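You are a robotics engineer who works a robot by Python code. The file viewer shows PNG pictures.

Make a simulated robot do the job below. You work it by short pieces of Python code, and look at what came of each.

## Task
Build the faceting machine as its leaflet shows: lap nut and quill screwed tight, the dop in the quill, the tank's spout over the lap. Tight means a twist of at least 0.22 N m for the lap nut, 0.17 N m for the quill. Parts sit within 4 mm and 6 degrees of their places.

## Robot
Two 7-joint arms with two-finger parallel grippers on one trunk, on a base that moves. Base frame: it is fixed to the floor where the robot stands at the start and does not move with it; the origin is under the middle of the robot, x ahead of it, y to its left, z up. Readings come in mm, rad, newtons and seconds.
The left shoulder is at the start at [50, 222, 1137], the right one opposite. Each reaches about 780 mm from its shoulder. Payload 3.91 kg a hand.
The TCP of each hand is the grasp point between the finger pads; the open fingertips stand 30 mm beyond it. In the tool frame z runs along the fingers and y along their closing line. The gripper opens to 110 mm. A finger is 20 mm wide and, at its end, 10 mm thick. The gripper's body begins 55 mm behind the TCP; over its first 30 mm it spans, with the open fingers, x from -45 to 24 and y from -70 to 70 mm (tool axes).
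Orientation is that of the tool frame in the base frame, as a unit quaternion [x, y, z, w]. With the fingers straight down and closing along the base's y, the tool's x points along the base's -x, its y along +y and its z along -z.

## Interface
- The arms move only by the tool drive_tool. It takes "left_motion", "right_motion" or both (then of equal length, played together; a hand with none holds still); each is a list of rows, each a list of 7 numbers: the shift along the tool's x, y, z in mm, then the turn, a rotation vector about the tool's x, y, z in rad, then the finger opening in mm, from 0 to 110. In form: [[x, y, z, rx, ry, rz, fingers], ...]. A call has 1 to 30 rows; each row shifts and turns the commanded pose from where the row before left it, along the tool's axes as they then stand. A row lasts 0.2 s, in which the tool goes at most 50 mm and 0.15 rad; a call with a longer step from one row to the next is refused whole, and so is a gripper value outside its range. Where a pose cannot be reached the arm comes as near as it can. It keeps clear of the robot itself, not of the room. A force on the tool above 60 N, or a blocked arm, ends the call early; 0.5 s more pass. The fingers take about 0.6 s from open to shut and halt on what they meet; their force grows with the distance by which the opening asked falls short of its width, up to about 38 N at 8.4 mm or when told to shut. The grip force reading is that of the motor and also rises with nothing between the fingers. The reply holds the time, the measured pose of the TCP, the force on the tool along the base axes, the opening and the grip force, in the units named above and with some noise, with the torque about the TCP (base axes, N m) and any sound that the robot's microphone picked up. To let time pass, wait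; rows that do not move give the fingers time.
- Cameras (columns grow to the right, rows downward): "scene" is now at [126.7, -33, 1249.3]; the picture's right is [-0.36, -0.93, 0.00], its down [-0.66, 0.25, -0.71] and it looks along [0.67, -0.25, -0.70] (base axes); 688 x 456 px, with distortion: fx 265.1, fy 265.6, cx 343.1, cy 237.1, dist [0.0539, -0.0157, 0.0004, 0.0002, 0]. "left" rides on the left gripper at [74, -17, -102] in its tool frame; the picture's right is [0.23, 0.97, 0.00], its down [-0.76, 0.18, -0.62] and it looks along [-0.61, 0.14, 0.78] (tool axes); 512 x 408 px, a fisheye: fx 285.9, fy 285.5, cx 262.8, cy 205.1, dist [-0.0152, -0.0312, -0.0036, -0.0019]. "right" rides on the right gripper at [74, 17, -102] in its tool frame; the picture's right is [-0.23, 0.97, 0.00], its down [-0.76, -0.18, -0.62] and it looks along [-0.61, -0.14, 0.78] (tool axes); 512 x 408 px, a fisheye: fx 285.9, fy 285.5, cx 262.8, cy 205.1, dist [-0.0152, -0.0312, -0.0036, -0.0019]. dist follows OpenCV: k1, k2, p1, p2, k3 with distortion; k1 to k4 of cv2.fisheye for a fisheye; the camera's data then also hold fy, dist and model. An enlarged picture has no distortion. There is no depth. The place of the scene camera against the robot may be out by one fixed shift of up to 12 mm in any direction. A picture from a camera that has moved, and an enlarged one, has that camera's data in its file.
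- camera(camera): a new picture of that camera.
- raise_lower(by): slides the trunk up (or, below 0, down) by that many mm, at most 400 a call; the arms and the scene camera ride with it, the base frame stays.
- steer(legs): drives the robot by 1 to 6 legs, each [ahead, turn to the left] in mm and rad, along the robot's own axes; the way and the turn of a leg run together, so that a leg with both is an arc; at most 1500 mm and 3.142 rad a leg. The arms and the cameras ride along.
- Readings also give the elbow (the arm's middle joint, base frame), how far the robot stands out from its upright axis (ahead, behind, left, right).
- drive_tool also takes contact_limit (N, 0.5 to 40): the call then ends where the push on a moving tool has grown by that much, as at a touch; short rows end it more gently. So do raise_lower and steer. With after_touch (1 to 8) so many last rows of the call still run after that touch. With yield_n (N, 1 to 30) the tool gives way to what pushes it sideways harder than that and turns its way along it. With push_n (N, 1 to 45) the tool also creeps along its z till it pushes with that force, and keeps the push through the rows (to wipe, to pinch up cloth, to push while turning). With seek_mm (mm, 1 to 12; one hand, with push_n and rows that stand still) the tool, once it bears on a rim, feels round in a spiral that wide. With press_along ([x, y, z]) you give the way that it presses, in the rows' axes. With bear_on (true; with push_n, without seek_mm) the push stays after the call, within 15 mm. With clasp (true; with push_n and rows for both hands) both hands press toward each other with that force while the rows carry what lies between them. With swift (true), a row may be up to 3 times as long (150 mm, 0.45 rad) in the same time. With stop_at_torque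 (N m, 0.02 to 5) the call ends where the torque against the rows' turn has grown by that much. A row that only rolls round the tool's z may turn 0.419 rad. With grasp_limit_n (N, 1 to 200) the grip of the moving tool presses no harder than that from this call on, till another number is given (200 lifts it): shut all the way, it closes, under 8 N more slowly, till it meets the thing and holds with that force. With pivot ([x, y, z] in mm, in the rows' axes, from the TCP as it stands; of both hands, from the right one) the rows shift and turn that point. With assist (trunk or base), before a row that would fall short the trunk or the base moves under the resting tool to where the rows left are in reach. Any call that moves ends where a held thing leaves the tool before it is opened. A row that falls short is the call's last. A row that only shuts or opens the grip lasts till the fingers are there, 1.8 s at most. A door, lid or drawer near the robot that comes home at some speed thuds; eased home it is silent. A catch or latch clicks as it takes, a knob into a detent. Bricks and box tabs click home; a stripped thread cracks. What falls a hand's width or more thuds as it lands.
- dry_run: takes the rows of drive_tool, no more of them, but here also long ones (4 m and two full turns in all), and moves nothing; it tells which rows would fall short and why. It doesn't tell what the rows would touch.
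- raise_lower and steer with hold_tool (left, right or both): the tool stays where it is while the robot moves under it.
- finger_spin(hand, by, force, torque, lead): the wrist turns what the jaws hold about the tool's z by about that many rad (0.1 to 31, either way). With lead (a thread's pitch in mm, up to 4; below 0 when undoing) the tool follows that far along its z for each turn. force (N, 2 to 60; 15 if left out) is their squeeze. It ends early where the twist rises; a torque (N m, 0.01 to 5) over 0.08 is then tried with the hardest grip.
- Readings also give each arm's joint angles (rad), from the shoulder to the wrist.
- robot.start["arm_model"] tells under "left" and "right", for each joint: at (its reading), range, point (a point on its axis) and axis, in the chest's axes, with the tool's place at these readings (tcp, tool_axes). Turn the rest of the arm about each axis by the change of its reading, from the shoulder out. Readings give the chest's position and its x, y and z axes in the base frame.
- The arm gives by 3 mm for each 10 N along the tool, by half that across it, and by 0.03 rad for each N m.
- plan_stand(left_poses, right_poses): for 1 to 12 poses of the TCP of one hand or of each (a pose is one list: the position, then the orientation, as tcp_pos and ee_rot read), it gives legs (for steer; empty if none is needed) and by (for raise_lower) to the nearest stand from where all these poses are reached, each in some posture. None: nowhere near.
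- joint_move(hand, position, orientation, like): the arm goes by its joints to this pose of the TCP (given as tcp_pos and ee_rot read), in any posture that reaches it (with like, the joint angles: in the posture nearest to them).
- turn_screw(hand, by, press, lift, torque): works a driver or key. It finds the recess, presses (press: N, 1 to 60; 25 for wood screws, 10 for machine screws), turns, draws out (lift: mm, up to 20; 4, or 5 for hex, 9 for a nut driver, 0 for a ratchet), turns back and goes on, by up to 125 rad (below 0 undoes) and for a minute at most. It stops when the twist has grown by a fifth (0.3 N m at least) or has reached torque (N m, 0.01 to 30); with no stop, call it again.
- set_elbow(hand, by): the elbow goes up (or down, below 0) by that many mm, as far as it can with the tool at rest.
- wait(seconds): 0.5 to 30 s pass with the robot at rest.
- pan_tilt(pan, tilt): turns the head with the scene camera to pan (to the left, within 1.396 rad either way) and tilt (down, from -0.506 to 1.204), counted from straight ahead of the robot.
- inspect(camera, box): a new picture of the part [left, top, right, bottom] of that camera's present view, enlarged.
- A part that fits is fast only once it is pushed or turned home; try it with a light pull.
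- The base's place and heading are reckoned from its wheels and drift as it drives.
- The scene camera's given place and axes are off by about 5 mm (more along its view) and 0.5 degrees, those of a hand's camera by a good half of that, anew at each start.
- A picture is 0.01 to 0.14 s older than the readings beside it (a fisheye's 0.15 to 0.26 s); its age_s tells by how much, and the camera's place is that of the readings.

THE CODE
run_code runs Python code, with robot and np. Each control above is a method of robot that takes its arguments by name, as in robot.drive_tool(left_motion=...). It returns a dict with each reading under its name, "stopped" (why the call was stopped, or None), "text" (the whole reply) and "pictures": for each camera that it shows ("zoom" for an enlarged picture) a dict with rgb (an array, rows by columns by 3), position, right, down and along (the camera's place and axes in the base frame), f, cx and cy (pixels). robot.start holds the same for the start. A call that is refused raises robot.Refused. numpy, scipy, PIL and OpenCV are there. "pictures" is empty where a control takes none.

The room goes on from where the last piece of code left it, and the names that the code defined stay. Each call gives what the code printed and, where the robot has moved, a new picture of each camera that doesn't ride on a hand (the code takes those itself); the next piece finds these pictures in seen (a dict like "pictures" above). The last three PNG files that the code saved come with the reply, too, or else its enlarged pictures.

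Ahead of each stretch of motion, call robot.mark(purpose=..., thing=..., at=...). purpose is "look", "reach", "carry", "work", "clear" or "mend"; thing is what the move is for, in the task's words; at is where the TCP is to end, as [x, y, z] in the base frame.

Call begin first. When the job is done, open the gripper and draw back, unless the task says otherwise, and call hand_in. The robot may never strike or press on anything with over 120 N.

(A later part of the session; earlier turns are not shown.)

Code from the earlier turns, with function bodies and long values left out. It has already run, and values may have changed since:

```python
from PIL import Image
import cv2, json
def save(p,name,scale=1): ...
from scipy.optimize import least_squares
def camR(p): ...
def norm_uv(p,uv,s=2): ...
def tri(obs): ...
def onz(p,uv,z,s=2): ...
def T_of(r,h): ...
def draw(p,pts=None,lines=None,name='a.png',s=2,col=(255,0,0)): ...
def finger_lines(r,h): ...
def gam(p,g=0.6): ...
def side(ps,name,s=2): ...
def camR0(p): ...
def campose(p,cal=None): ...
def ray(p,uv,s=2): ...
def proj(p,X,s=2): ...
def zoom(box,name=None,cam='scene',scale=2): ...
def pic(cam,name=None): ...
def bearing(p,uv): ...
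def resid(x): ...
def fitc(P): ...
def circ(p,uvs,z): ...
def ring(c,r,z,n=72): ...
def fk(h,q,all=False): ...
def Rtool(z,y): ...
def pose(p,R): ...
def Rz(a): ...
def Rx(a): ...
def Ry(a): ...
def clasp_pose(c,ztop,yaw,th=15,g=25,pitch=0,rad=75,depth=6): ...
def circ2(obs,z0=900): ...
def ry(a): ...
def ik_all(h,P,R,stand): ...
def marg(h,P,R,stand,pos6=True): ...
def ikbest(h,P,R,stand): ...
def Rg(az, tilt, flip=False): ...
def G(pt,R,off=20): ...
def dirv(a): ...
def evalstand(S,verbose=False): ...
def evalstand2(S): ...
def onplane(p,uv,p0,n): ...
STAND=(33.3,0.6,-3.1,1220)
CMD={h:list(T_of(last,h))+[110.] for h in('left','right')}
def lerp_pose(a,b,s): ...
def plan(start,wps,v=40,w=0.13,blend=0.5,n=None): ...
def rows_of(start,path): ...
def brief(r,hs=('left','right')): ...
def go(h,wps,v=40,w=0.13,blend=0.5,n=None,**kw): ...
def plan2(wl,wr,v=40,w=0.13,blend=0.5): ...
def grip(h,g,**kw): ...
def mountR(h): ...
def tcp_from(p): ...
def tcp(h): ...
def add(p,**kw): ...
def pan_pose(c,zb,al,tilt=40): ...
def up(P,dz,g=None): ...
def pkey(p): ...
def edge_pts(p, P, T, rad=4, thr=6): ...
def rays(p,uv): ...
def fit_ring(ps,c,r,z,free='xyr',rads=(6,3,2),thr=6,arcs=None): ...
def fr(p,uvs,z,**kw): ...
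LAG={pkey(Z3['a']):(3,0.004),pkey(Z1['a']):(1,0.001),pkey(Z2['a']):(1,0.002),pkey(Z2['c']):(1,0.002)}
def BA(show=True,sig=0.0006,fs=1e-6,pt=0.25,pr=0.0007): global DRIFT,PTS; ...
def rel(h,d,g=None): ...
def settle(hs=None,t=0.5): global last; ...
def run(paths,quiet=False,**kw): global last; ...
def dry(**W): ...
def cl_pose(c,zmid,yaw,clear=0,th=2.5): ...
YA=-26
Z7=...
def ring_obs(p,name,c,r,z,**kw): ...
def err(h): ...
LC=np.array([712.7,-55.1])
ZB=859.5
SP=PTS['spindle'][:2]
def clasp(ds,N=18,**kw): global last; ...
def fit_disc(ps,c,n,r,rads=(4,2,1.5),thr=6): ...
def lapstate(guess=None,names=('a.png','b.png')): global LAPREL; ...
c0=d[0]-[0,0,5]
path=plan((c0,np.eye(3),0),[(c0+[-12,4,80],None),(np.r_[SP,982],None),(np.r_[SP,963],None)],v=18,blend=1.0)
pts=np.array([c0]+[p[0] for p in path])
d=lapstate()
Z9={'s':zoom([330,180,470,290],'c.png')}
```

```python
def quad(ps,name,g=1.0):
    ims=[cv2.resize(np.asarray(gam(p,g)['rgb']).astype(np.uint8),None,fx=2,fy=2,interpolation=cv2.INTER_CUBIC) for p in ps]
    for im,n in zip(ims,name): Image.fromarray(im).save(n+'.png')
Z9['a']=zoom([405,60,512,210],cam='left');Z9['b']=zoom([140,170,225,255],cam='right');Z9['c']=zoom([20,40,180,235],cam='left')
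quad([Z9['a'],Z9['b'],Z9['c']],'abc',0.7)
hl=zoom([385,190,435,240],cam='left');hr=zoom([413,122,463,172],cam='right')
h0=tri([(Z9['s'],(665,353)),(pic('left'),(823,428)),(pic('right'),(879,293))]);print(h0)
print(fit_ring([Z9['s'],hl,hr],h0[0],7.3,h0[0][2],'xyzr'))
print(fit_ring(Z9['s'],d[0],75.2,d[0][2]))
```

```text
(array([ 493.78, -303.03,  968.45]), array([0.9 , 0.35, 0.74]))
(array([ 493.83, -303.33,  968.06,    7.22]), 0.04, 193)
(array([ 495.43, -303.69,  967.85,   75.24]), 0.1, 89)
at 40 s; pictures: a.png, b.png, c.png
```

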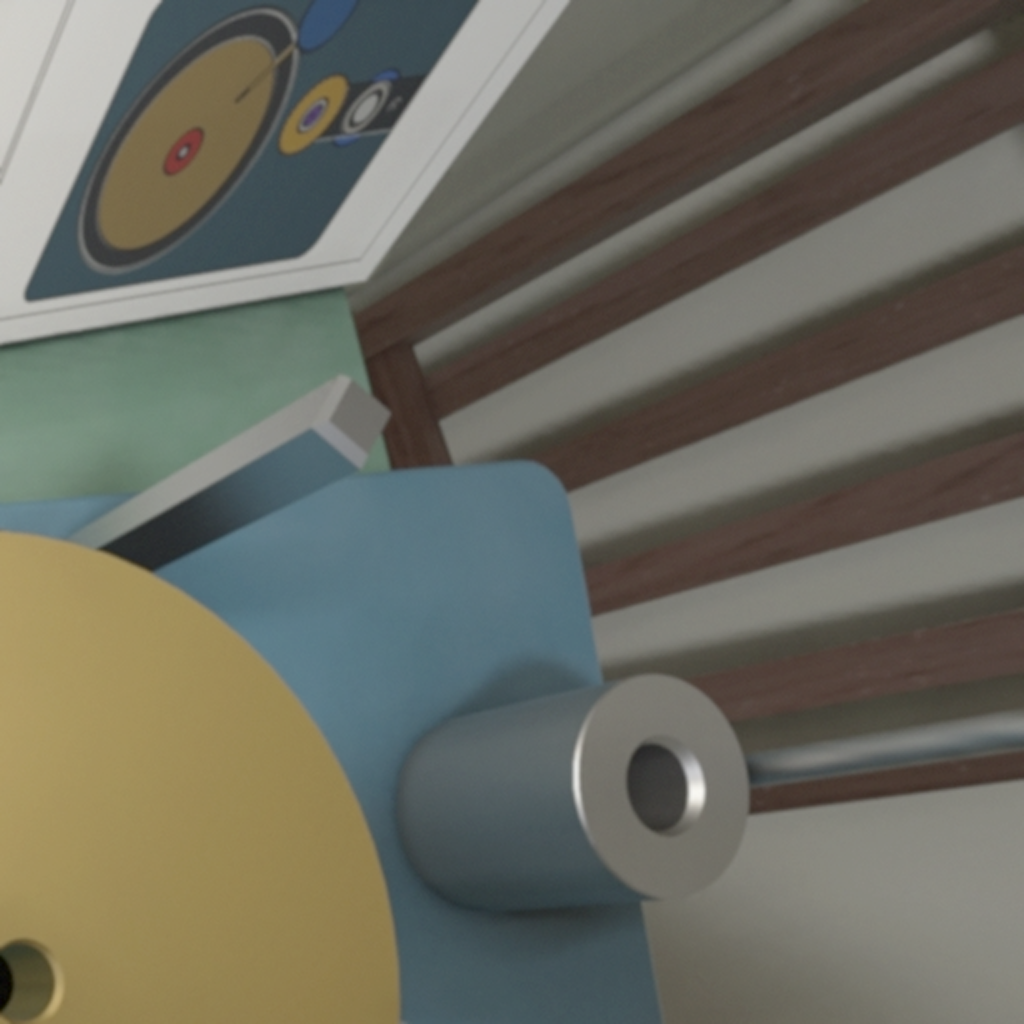

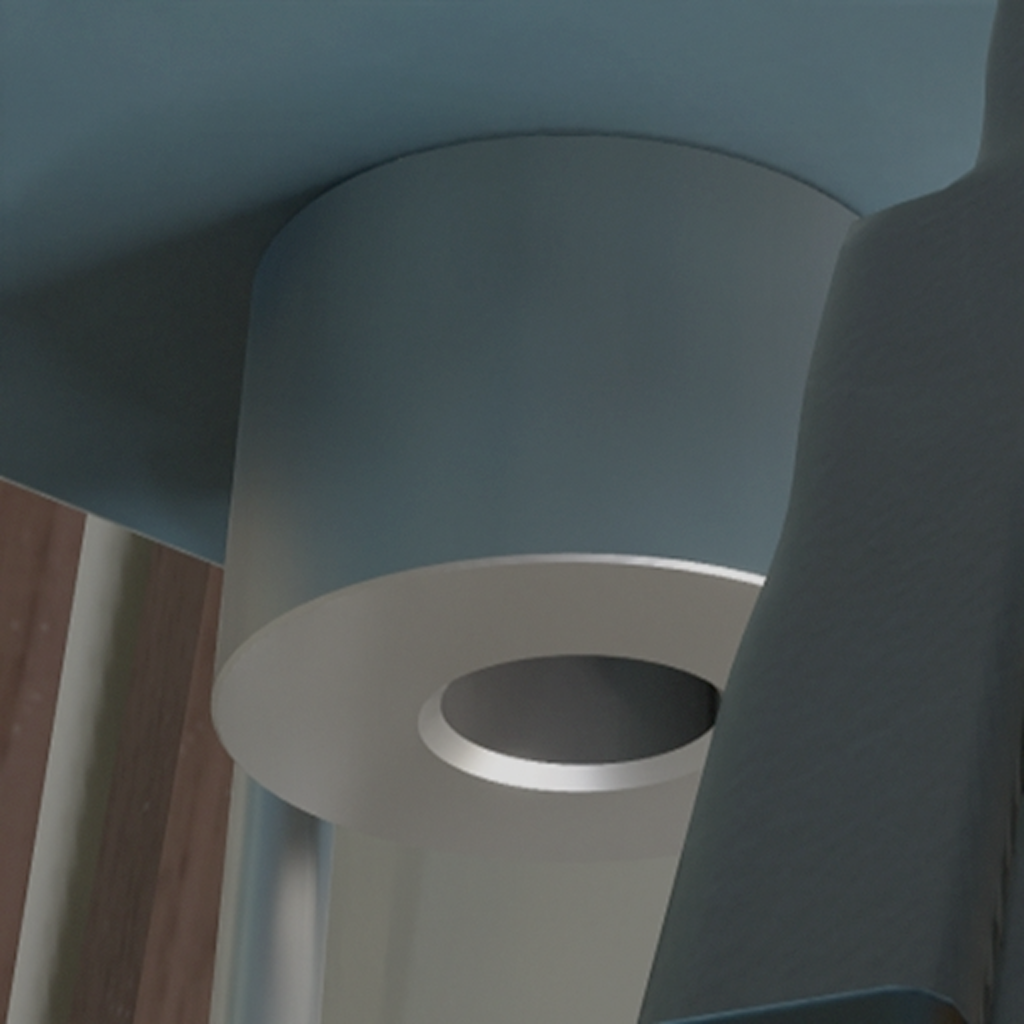

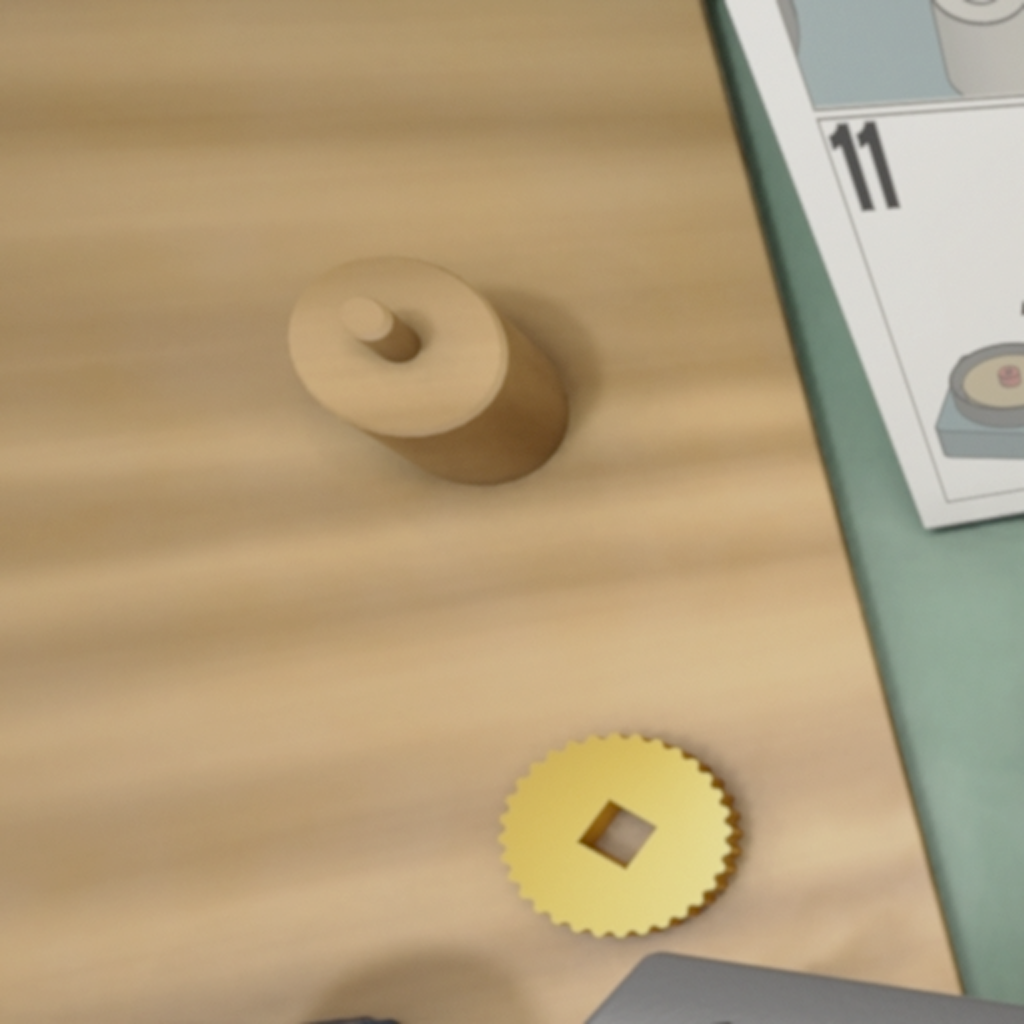

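```python
add(Z9['a'],socket=(666,785),posttop=(360,416));add(Z9['b'],socket=(578,719));add(Z9['c'],gearA=(611,799),gearB=(658,828),gearC=(626,870),gearD=(577,841),leafc=(924,528));add(Z9['s'],posttop=(778,85))
LAG[pkey(Z9['a'])]=(0.7,0.002);LAG[pkey(Z9['b'])]=(0.7,0.002)
BA(['spindle','socket','posttop','rod'],pt=0.4,pr=0.001)
pl_,pr_=gam(pic('left'),0.6),gam(pic('right'),0.6)
ref=fit_ring(gam(Z7['s'],0.6),SP,94.3,939);print('ref pan',ref,onz(Z7['s'],(1085,478),PTS['spindle'][2]))
for p,arc in ((gam(Z9['s'],0.6),(120,260)),(pl_,(-10,80)),(pr_,(170,240))):
    print(p['cam'],fit_ring(p,SP,94.3,939,'xy',arcs=[arc],rads=(2,1.5,1)),fit_ring(p,d[0],75.1,968,'xyz',rads=(3,2,1)))
```

```text
cost 95.7 711 drift [-0.78 -0.67 -0.12] [  9.78  55.74  29.72  23.31  25.31  46.15 -64.19] f% [-0. -0.  0.]
scene [-7.82 -1.45 -3.43] [ 0.03 -0.1   0.14] [0.53 0.51 0.49] [0.06 0.06 0.06]
left [-0.38 -1.84  1.19] [0.06 0.29 0.12] [0.38 0.38 0.51] [0.07 0.06 0.07]
right [-1.64  0.04  4.29] [0.14 0.17 0.02] [0.35 0.4  0.51] [0.06 0.06 0.07]
0 scene [ 126.7  -33.  1249.3] [-0.41 -0.3  -0.06] [ 0.03 -0.02 -0.03]
1 left [ 262.3   42.7 1197. ] [ 0.2  -0.38  0.15] [ 0.01  0.1  -0.03]
2 scene [ 157.6  -40.8 1332.9] [ 0.71  0.09 -0.48] [-0.   -0.03 -0.02]
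4 right [ 246.1 -164.2 1394.8] [0.12 0.02 1.28] [-0.01 -0.03 -0.03]
5 scene [ 127.   -33.  1332.9] [-0.3  -0.17  0.12] [ 0.02 -0.02  0.01]
6 left [ 660.   121.1 1068. ] [ 1.87 -0.82 -4.8 ] [ 0.2  -0.11 -0.04]
8 left [ 520.6 -192.3 1104.8] [ 0.26 -0.7  -0.37] [ 0.13 -0.04  0.07]
10 left [ 423.9 -264.8 1101.8] [-0.15  0.44 -0.01] [-0.02 -0.01 -0.02]
14 right [ 356.3 -320.6 1049. ] [0.28 0.12 0.07] [-0.01  0.03 -0.01]
15 right [ 564.6  -76.4 1004.5] [-0.35 -0.29 -0.37] [ 0.02 -0.03 -0.02]
[('boardBR', 'right', 4, 2.1), ('leafc', 'left', 16, 2.1), ('blkB', 'right', 4, 2.1), ('gearC', 'scene', 0, 2.0), ('stud', 'right', 3, 1.9)]
spindle [ 493.21 -301.59  949.17] [0.65 0.5  0.86]
posttop [ 571.84 -388.29  975.51] [0.79 0.76 0.8 ]
socket [ 488.38 -496.15  942.8 ] [0.76 1.04 0.87]
rod [ 484.38 -528.27 1046.76] [2.   2.83 1.53]
ref pan (array([ 493.8 , -301.92,  939.  ,   93.49]), 0.37, 106) [ 494.26 -301.71  949.17]
scene (array([ 494.39, -302.57,  939.  ,   94.3 ]), 0.06, 42) (array([ 494.99, -303.73,  967.32,   75.1 ]), 0.09, 79)
left (array([ 493.16, -301.05,  939.  ,   94.3 ]), 0.1, 21) (array([ 493.26, -300.88,  969.41,   75.1 ]), 0.19, 66)
right (array([ 492.77, -302.53,  939.  ,   94.3 ]), 0.06, 13) (array([ 493.69, -303.63,  966.98,   75.1 ]), 0.2, 74)
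at 40 s; pictures: none, as the robot has not moved
```

```python
SP=PTS['spindle'][:2]
r=clasp([[0,0.6,-1],[0,0.5,-2]]+[[0,0,-3]]*6,N=19,contact_limit=7)
settle(['left','right'])
d=lapstate()
Z10={'s':zoom([330,180,470,290],'c.png')}
```

```text
left tcp [ 525.5 -215.   959.8] err [ 1.76 -3.27 -2.36] rot err [ 1.67 -0.4   1.47] F [8.9, 16.4, -2.7] M [0.4, -0.11, 0.25] gap 13.0 0.0 q [1.33, -0.213, -1.698, 1.192, -2.463, 1.108, 1.29] elb [370.9, 121.6, 1146.0]
right tcp [ 444.4 -379.3  958.5] err [ 3.54  6.21 -4.89] rot err [-1.3   0.72 -1.02] F [-8.1, -15.0, -3.3] M [-0.36, 0.23, -0.13] gap 14.2 0.0 q [1.695, 1.285, -2.011, 2.025, -2.065, 1.124, -1.831] elb [156.9, -510.9, 1221.7]
t 42.3 left joints allow a turn about the tool's z of: [4.538, -2.094] | right joints allow a turn about the tool's z of: [4.887, -1.222] | chest position: [33.4, -1.2, 1220.0] | stops so far: 1
left at [ 524.15 -214.49  959.56] err [ 0.41 -2.76 -2.61] [ 1.7  -0.45  1.46] F [8.58, 16.48, -2.24] M [0.38, -0.11, 0.21] gap 13.0
right at [ 445.63 -378.9   960.24] err [ 4.77  6.61 -3.14] [-1.2   0.77 -1.  ] F [-8.82, -16.18, -2.84] M [-0.34, 0.22, -0.13] gap 14.2
lap (array([ 493.87, -300.47,  947.65]), array([-0.09, -0.73]), 0.19, 138) in tools (array([-2.64, 90.62, 15.23]), array([-1.5 , 91.53, 16.04]))
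at 43 s; pictures: scene, a.png, b.png, c.png
```

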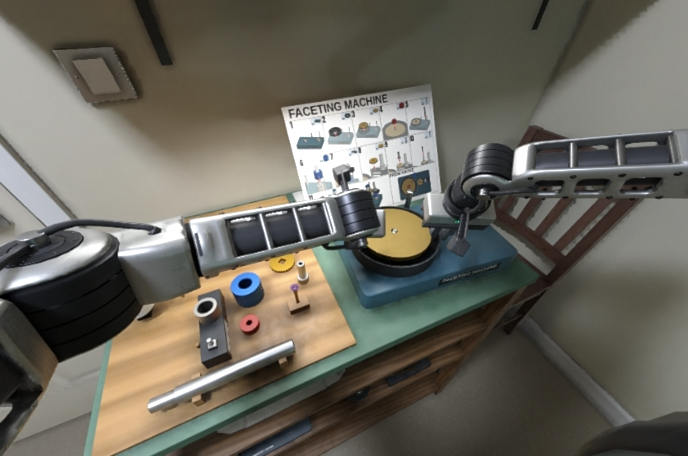

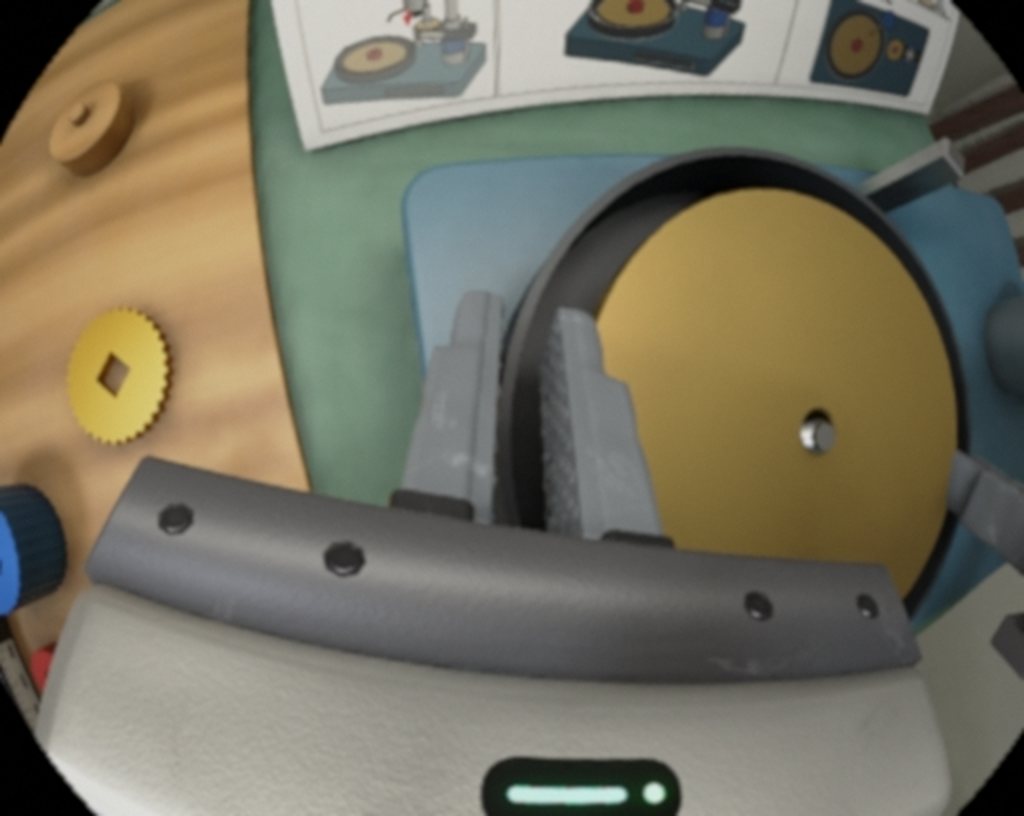

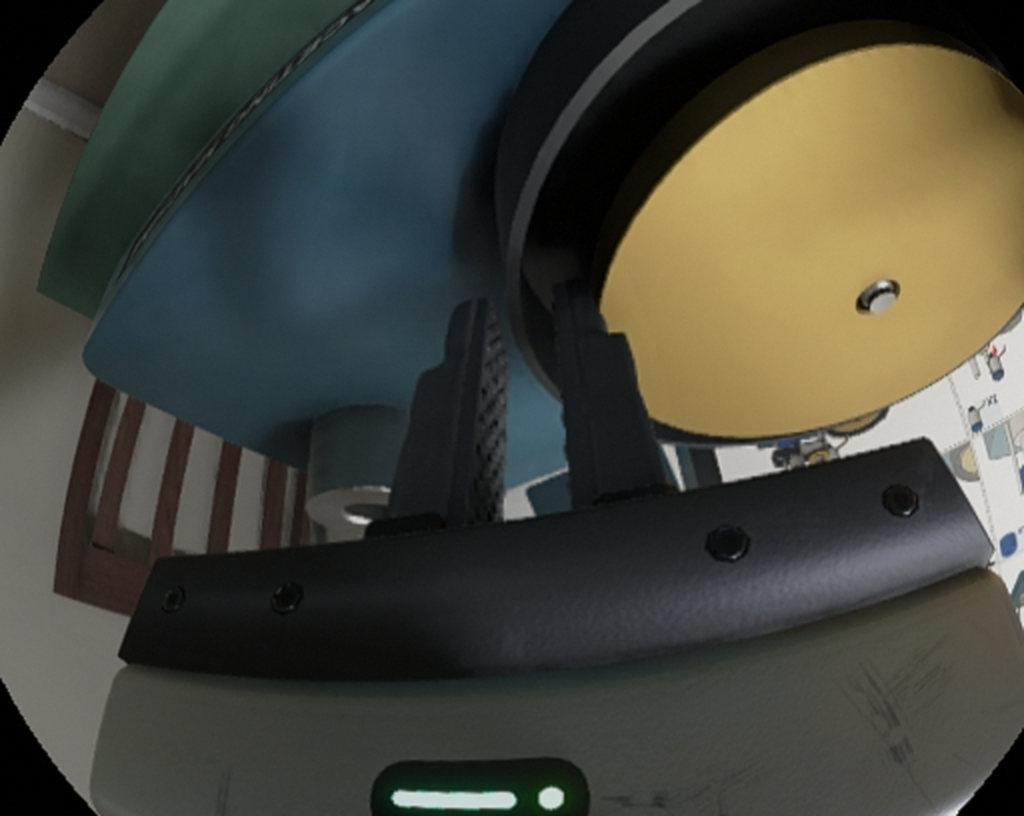

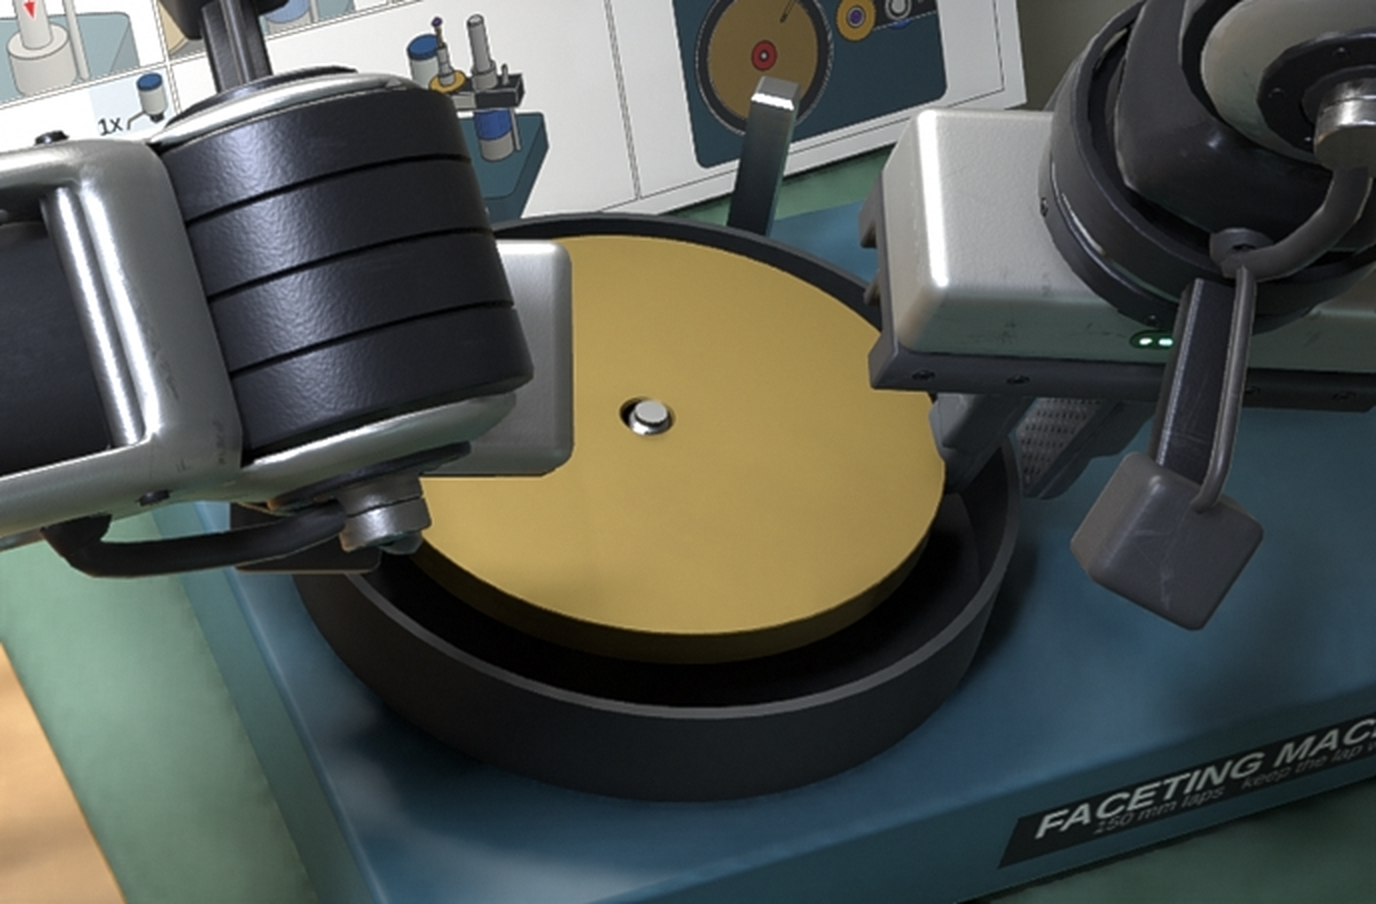

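```python
r=clasp([[-0.6,-0.5,-1],[-0.5,-0.4,-2]]+[[0,0,-2]]*8,N=17,contact_limit=9)
settle(['left','right'])
d=lapstate()
Z10={'s':zoom([330,180,470,290],'c.png')}
```

```text
left tcp [ 525.1 -214.2  952.8] err [ 2.46 -1.57  9.64] rot err [ 1.72 -0.67  1.51] F [1.1, 2.8, -2.0] M [0.1, -0.04, 0.03] gap 15.0 0.1 q [1.319, -0.216, -1.707, 1.18, -2.475, 1.101, 1.295] elb [364.8, 118.8, 1148.7]
right tcp [ 442.3 -382.7  953.1] err [2.54 3.71 8.71] rot err [-1.34  0.96 -1.16] F [-2.3, -1.8, 0.0] M [-0.07, 0.03, 0.0] gap 16.6 0.0 q [1.677, 1.286, -2.012, 2.021, -2.08, 1.114, -1.826] elb [155.2, -510.3, 1222.1]
t 44.5 left joints allow a turn about the tool's z of: [4.538, -1.92] | right joints allow a turn about the tool's z of: [4.887, -1.222] | chest position: [33.2, -1.1, 1220.0] | stops so far: 1 | stopped in row 6 (left hand): the force on the tool changed by as much as was asked; the commanded pose now lies on the row's line, as far along as the tool got
left at [ 524.42 -214.77  952.66] err [ 1.78 -2.14  9.5 ] [ 1.71 -0.62  1.45] F [1.17, 2.59, -1.47] M [0.11, 0.01, 0.01] gap 15.0
right at [ 443.17 -381.72  954.16] err [3.4  4.69 9.77] [-1.41  0.84 -0.98] F [-2.25, -2.44, -0.68] M [-0.07, 0.06, 0.02] gap 16.2
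lap (array([ 492.22, -300.76,  938.46]), array([ 2.93, -0.5 ]), 0.24, 82) in tools (array([-5.41, 91.41, 15.7 ]), array([-0.09, 94.16, 18.49]))
at 45 s; pictures: scene, a.png, b.png, c.png
```

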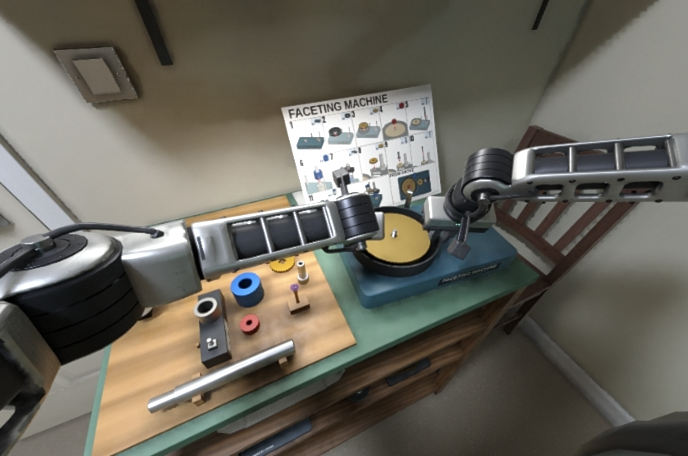

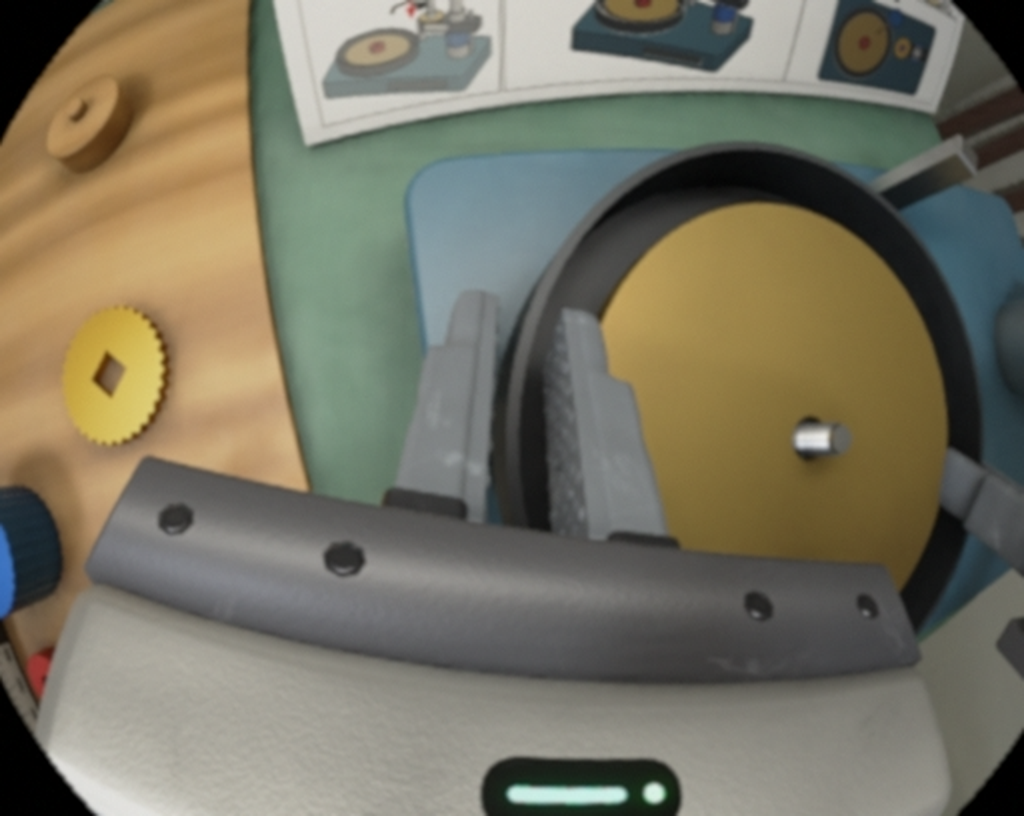

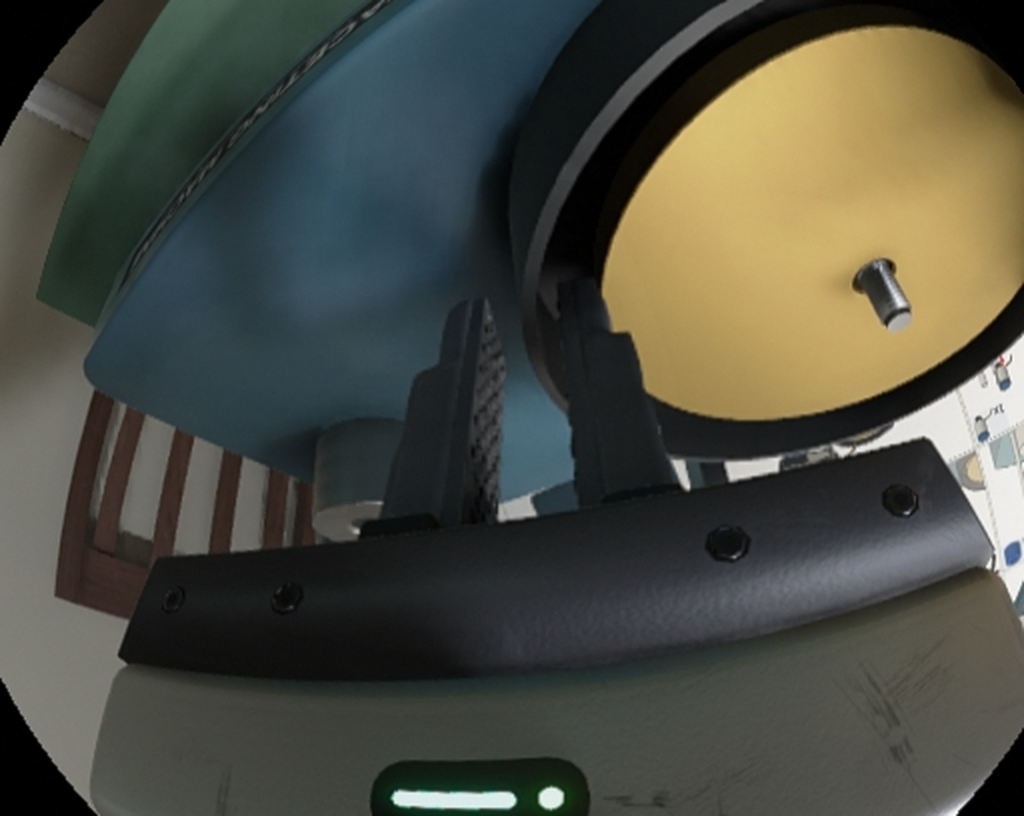

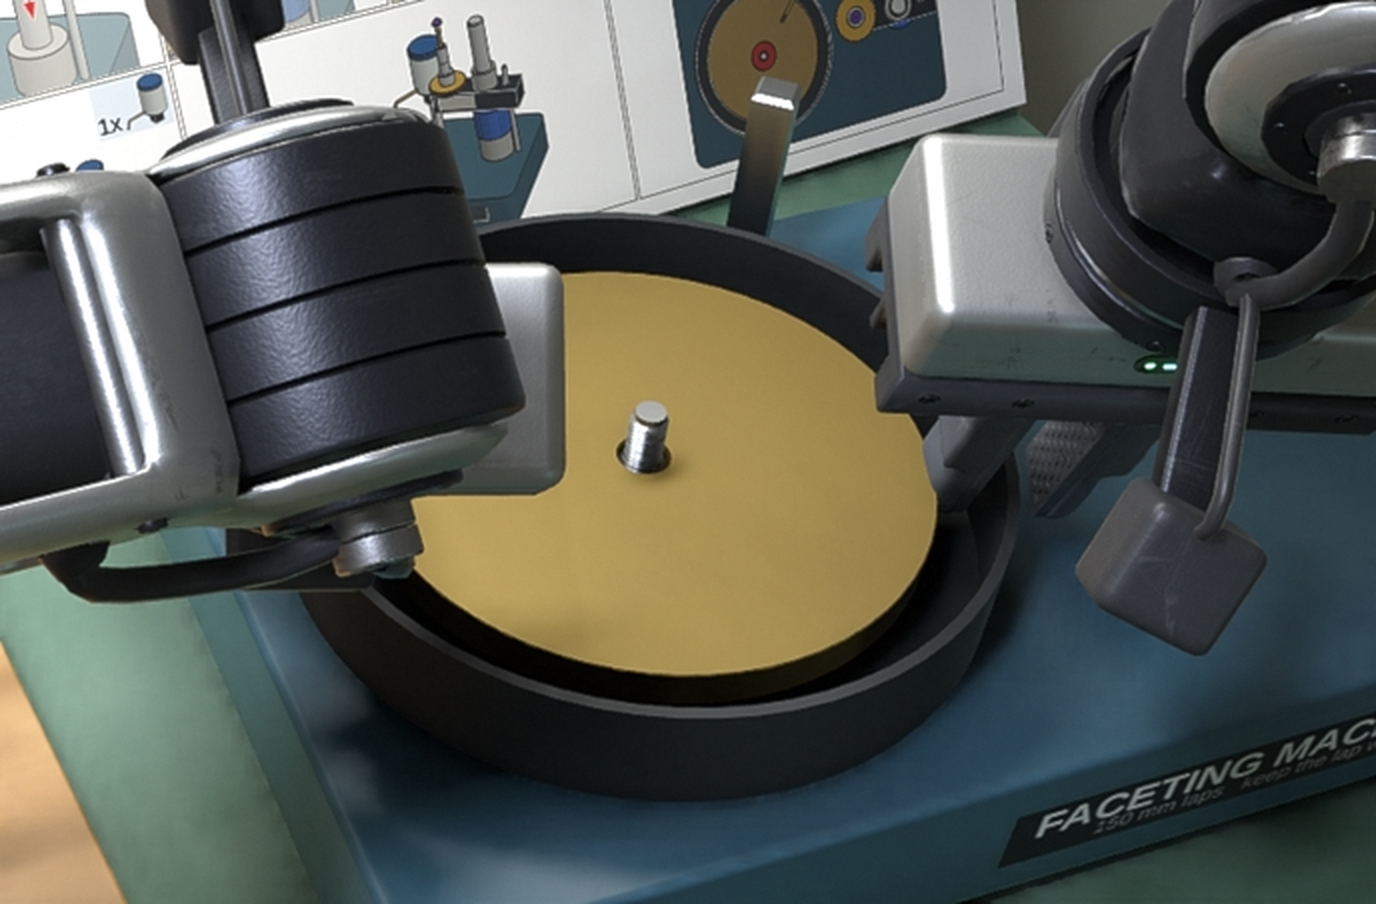

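```python
for h in ('left','right'): CMD[h][:2]=tcp(h)
d=lapstate(np.r_[SP,932],names=(None,None))
print(fit_disc([Z10['s'],pic('left'),pic('right')],np.r_[SP,932],[0,0,1],75.1))
Z10['r']=zoom([410,115,470,175],'a.png',cam='right');Z10['l']=zoom([382,190,442,250],'b.png',cam='left')
```

```text
lap (array([ 491.98, -301.29,  934.3 ]), array([-0.41, -0.45]), 0.18, 167) in tools (array([-8.19, 91.95, 18.81]), array([ 1.42, 93.51, 22.35]))
(array([ 492.4 , -300.86,  934.59]), array([-0.08, -0.27]), 0.14, 217)
at 45 s; pictures: a.png, b.png
```

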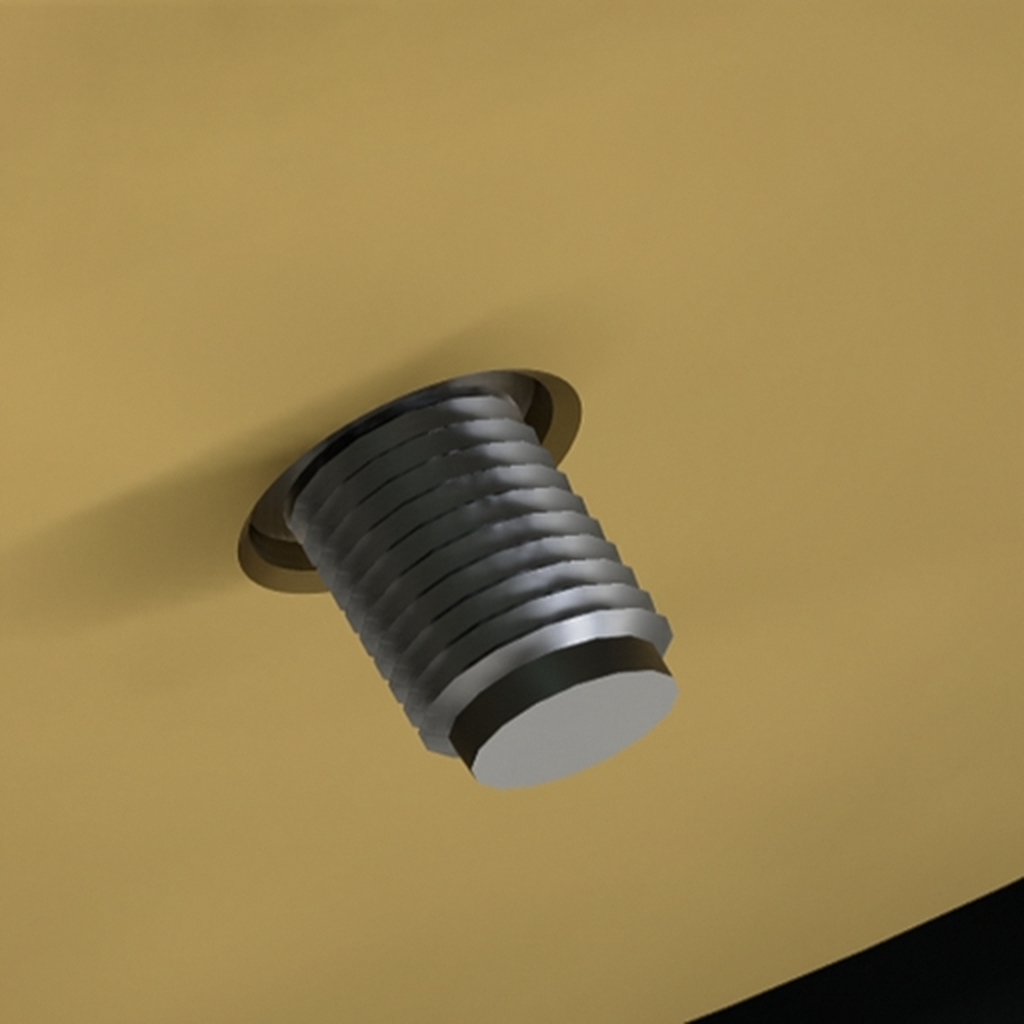

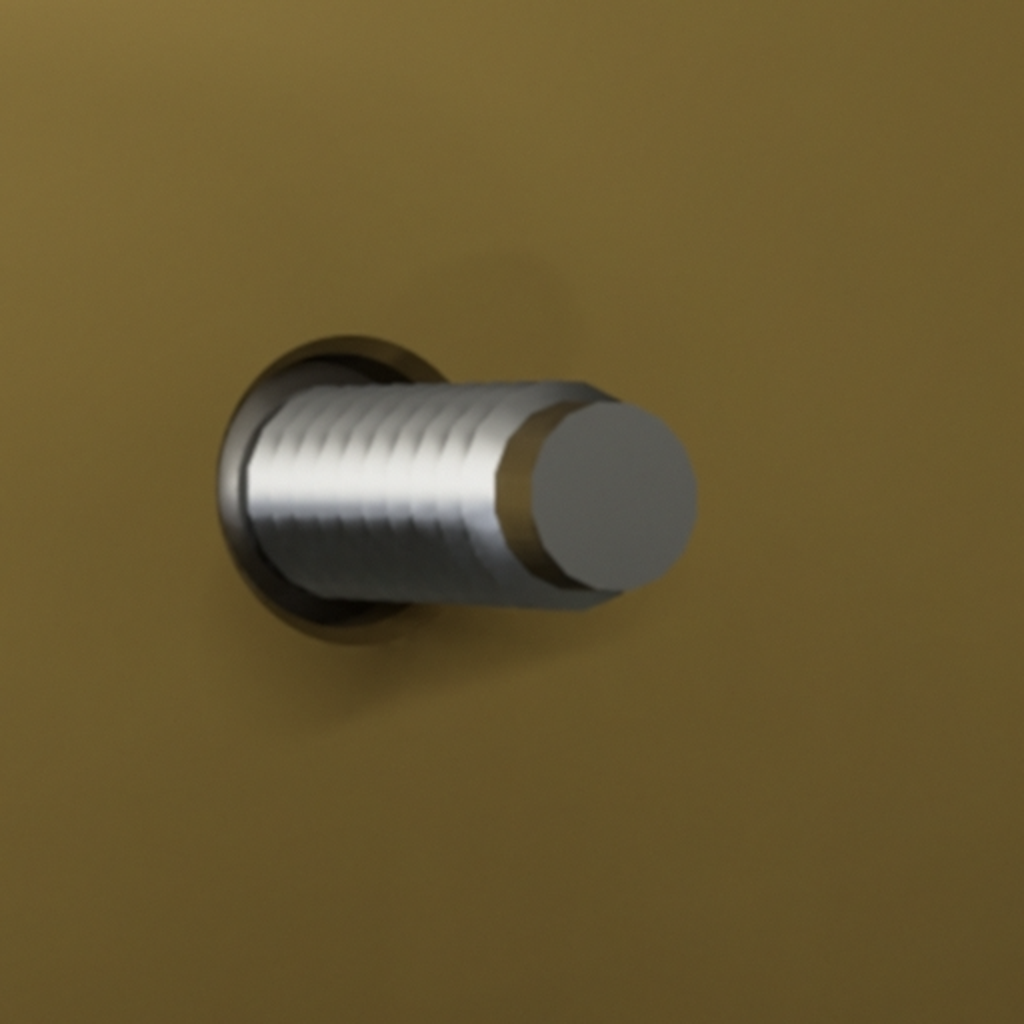

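```python
add(Z10['r'],spindle=(574,727));add(Z10['l'],spindle=(613,496));add(Z10['s'],spindle=(650,411))
BA(['spindle','nut'],pt=0.4,pr=0.001);SP=PTS['spindle'][:2]
n=Rz(YA)@np.array([0,1.,0])
PARK=(np.array([530,270,1200.]),Rg(100,80),15)
RN=Rg(135,0,True);NG=(np.r_[PTS['nut'][:2],ZB+33],RN)
print(marg('left',*PARK[:2],STAND),ikbest('right',*NG,STAND),ikbest('right',np.r_[SP,970],RN,STAND))
wl=[rel('left',2.3*n+[0,0,45]),(np.array([545,40,1110.]),Rg(130,58)),PARK]
wr=[rel('right',-2.3*n+[0,0,50]),(np.array([445,-200,1020.]),Rg(145,8,True),44),up(NG,110,44),up(NG,50,44)]
print(dry(**plan2(wl,wr)))
robot.mark(purpose='clear',thing='lap',at=list(map(float,wr[0][0])))
r=run(plan2([rel('left',2.3*n)],[rel('right',-2.3*n)],v=2))
settle(['left','right'])
d=lapstate(np.r_[SP,932.5])
```

```text
cost 98.0 738 drift [-0.79 -0.82 -0.12] [  9.77  55.71  29.75  23.3   25.27  46.09 -64.11] f% [-0. -0.  0.]
scene [-7.75 -1.44 -3.46] [ 0.02 -0.08  0.14] [0.52 0.51 0.49] [0.06 0.06 0.05]
left [-0.19 -1.88  1.46] [0.08 0.29 0.11] [0.34 0.35 0.47] [0.07 0.06 0.07]
right [-1.7   0.05  4.45] [0.15 0.16 0.02] [0.34 0.38 0.48] [0.06 0.06 0.06]
0 scene [ 126.7  -33.  1249.3] [-0.5  -0.31 -0.05] [ 0.03 -0.03 -0.04]
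1 left [ 262.3   42.7 1197. ] [ 0.04 -0.34  0.03] [ 0.01  0.09 -0.02]
2 scene [ 157.6  -40.8 1332.9] [ 0.7   0.05 -0.4 ] [-0.   -0.03 -0.02]
4 right [ 246.1 -164.2 1394.8] [0.07 0.02 1.27] [-0.01 -0.03 -0.03]
5 scene [ 127.   -33.  1332.9] [-0.42 -0.2   0.15] [ 0.02 -0.03  0.01]
6 left [ 660.   121.1 1068. ] [ 1.74 -0.85 -4.9 ] [ 0.19 -0.1  -0.02]
8 left [ 520.6 -192.3 1104.8] [ 0.27 -0.61 -0.51] [ 0.13 -0.04  0.09]
10 left [ 423.9 -264.8 1101.8] [-0.06  0.58  0.08] [-0.03 -0.   -0.02]
14 left [ 520.5 -192.3 1077.8] [ 0.02 -0.37  0.01] [ 0.02  0.   -0.01]
18 right [ 564.6  -76.4 1004.5] [-0.41 -0.31 -0.36] [ 0.02 -0.03 -0.02]
[('leafc', 'left', 19, 2.2), ('boardBR', 'right', 4, 2.1), ('blkB', 'right', 4, 2.1), ('gearC', 'scene', 0, 2.0), ('stud', 'right', 3, 1.9)]
nut [452.63  27.75 875.81] [1.01 0.38 1.5 ]
spindle [ 492.31 -301.16  950.02] [0.37 0.37 0.56]
0.811807216808681 (array([ 1.21,  0.07, -1.57,  1.38, -1.92,  1.48, -1.08]), np.float64(0.4719248443778619), array([ 329.53,  223.21, -104.06])) (array([ 1.6 ,  0.91, -1.81,  1.62, -1.56,  1.36, -1.7 ]), np.float64(0.6508778127990893), array([248.34, 444.97,   1.17]))
every row is in reach
left tcp [ 525.1 -212.7  952.5] err [-0.33  0.   -0.16] rot err [-0.17  0.1  -0.02] F [1.3, 1.8, -1.1] M [0.08, -0.03, 0.01] gap 15.2 0.0 q [1.319, -0.209, -1.705, 1.189, -2.475, 1.098, 1.295] elb [366.7, 123.3, 1146.3]
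right tcp [ 441.9 -383.1  952.9] err [-0.26  0.69 -1.26] rot err [ 0.28 -0.28  0.12] F [-0.1, -1.0, -0.3] M [-0.01, 0.04, -0.02] gap 16.8 0.1 q [1.676, 1.295, -2.012, 2.025, -2.082, 1.105, -1.831] elb [155.4, -511.9, 1222.3]
t 45.8 left joints allow a turn about the tool's z of: [4.538, -1.92] | right joints allow a turn about the tool's z of: [4.887, -1.222] | chest position: [33.4, -1.1, 1220.0] | stops so far: 1
left at [ 524.24 -213.27  954.11] err [-1.18 -0.57  1.45] [-0.13  0.06 -0.13] F [0.59, 0.59, -1.0] M [0.05, 0.0, 0.02] gap 15.1
right at [ 441.41 -382.11  953.96] err [-0.75  1.67 -0.2 ] [ 0.26 -0.25  0.13] F [0.18, -0.73, 0.34] M [-0.04, 0.02, -0.02] gap 16.6
lap (array([ 491.  , -301.35,  933.73]), array([-0.72, -0.44]), 0.19, 139) in tools (array([-9.62, 93.61, 20.58]), array([ 1.13, 94.01, 23.51]))
at 46 s; pictures: scene, a.png, b.png
```

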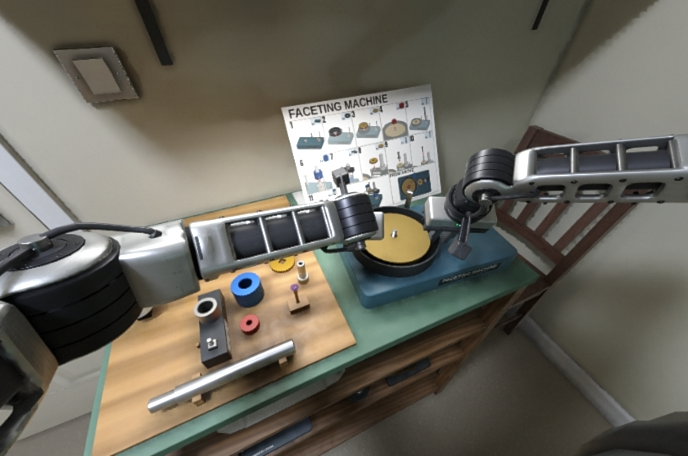

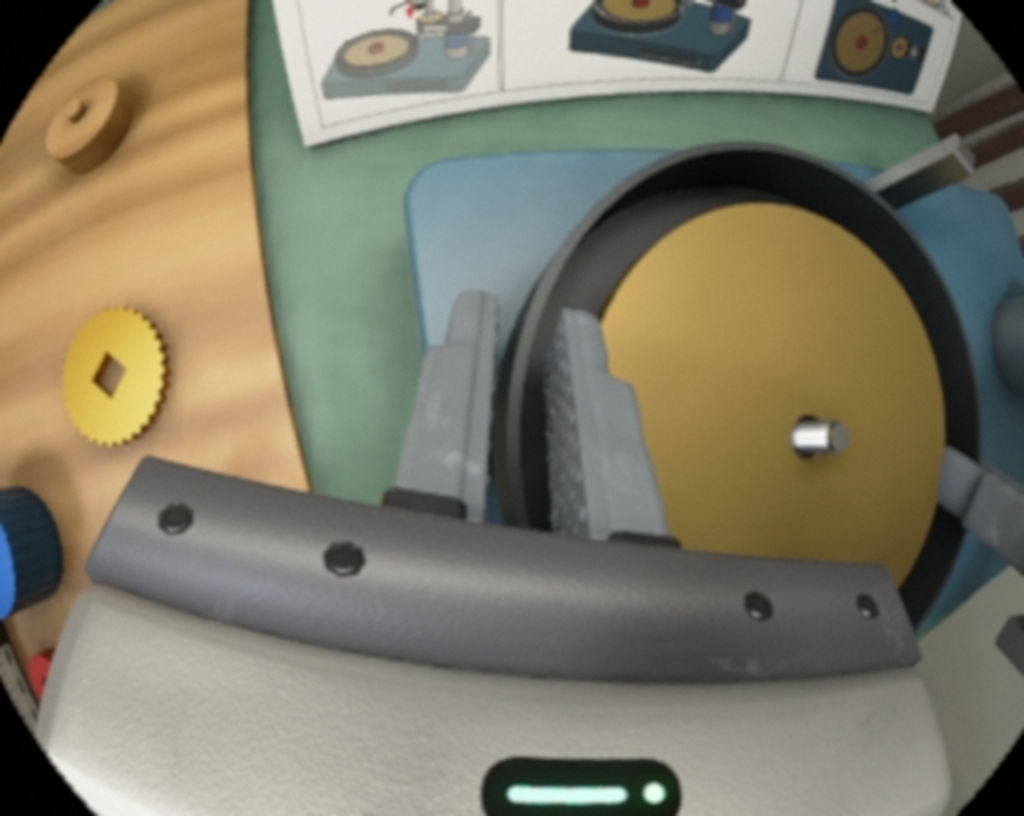

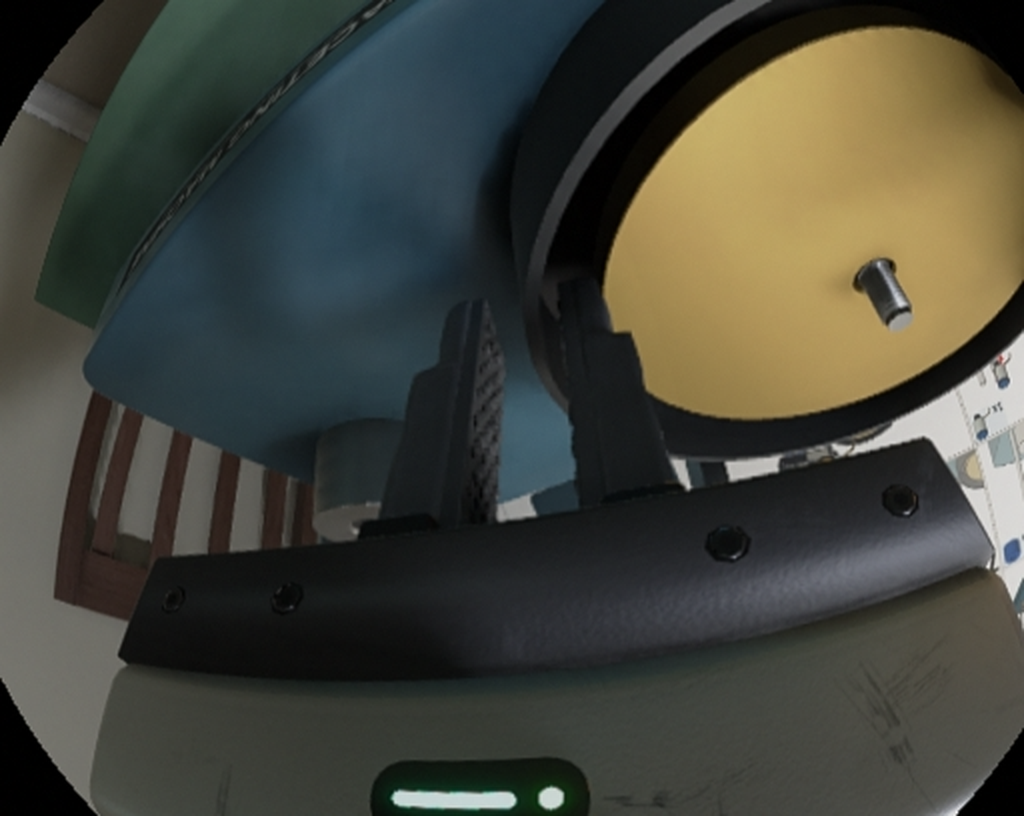

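```python
wl=[rel('left',1.2*n+[0,0,5]),rel('left',1.2*n+[0,0,50]),(np.array([545,40,1110.]),Rg(130,58)),PARK]
wr=[rel('right',-1*n+[0,0,5]),rel('right',-1*n+[0,0,55]),(np.array([445,-200,1025.]),Rg(145,8,True),44),up(NG,115,44),up(NG,50,44)]
PP=plan2(wl,wr,v=36,blend=0.45);print([np.round(p[0]-CMD['left'][0],1) for p in PP['left'][:4]])
robot.mark(purpose='reach',thing='lap nut',at=list(map(float,NG[0])))
r=run(PP);settle(['left','right'])
Z11={'l':pic('left','a.png'),'r':pic('right','b.png')}
```

```text
[array([ 0.3,  0.7, 12.9]), array([ 0.8,  4.4, 41. ]), array([ 2.5, 26.9, 60.7]), array([ 4.9, 58.4, 74.5])]
left tcp [ 530.8  270.5 1199.3] err [ 0.8  0.5 -0.7] rot err [-0.34  0.14 -0.08] F [-0.1, -0.9, 0.0] M [0.02, 0.02, -0.01] gap 15.2 0.0 q [1.274, 1.265, -1.141, 1.431, -0.337, 1.237, -1.367] elb [211.1, 491.5, 1196.5]
right tcp [452.   29.8 943. ] err [-0.63  2.05  0.5 ] rot err [ 0.42 -0.18  0.18] F [0.1, -1.0, -0.1] M [-0.02, 0.02, 0.01] gap 42.9 0.0 q [1.534, 0.056, -1.812, 1.445, -1.58, 1.316, -1.019] elb [365.4, -238.9, 1202.5]
t 50.4 left joints allow a turn about the tool's z of: [1.745, -4.538] | right joints allow a turn about the tool's z of: [4.014, -1.92] | chest position: [31.8, -0.6, 1219.4] | stops so far: 1
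left at [ 529.01  271.03 1199.81] err [-0.99  1.03 -0.19] [-0.19  0.05 -0.12] F [-0.12, -0.3, 0.23] M [0.04, -0.01, 0.0] gap 15.2
right at [452.53  29.98 943.58] err [-0.1   2.23  1.08] [ 0.48 -0.29  0.28] F [0.38, -0.4, 0.4] M [-0.01, 0.02, 0.07] gap 42.9
at 51 s; pictures: scene, a.png, b.png
```

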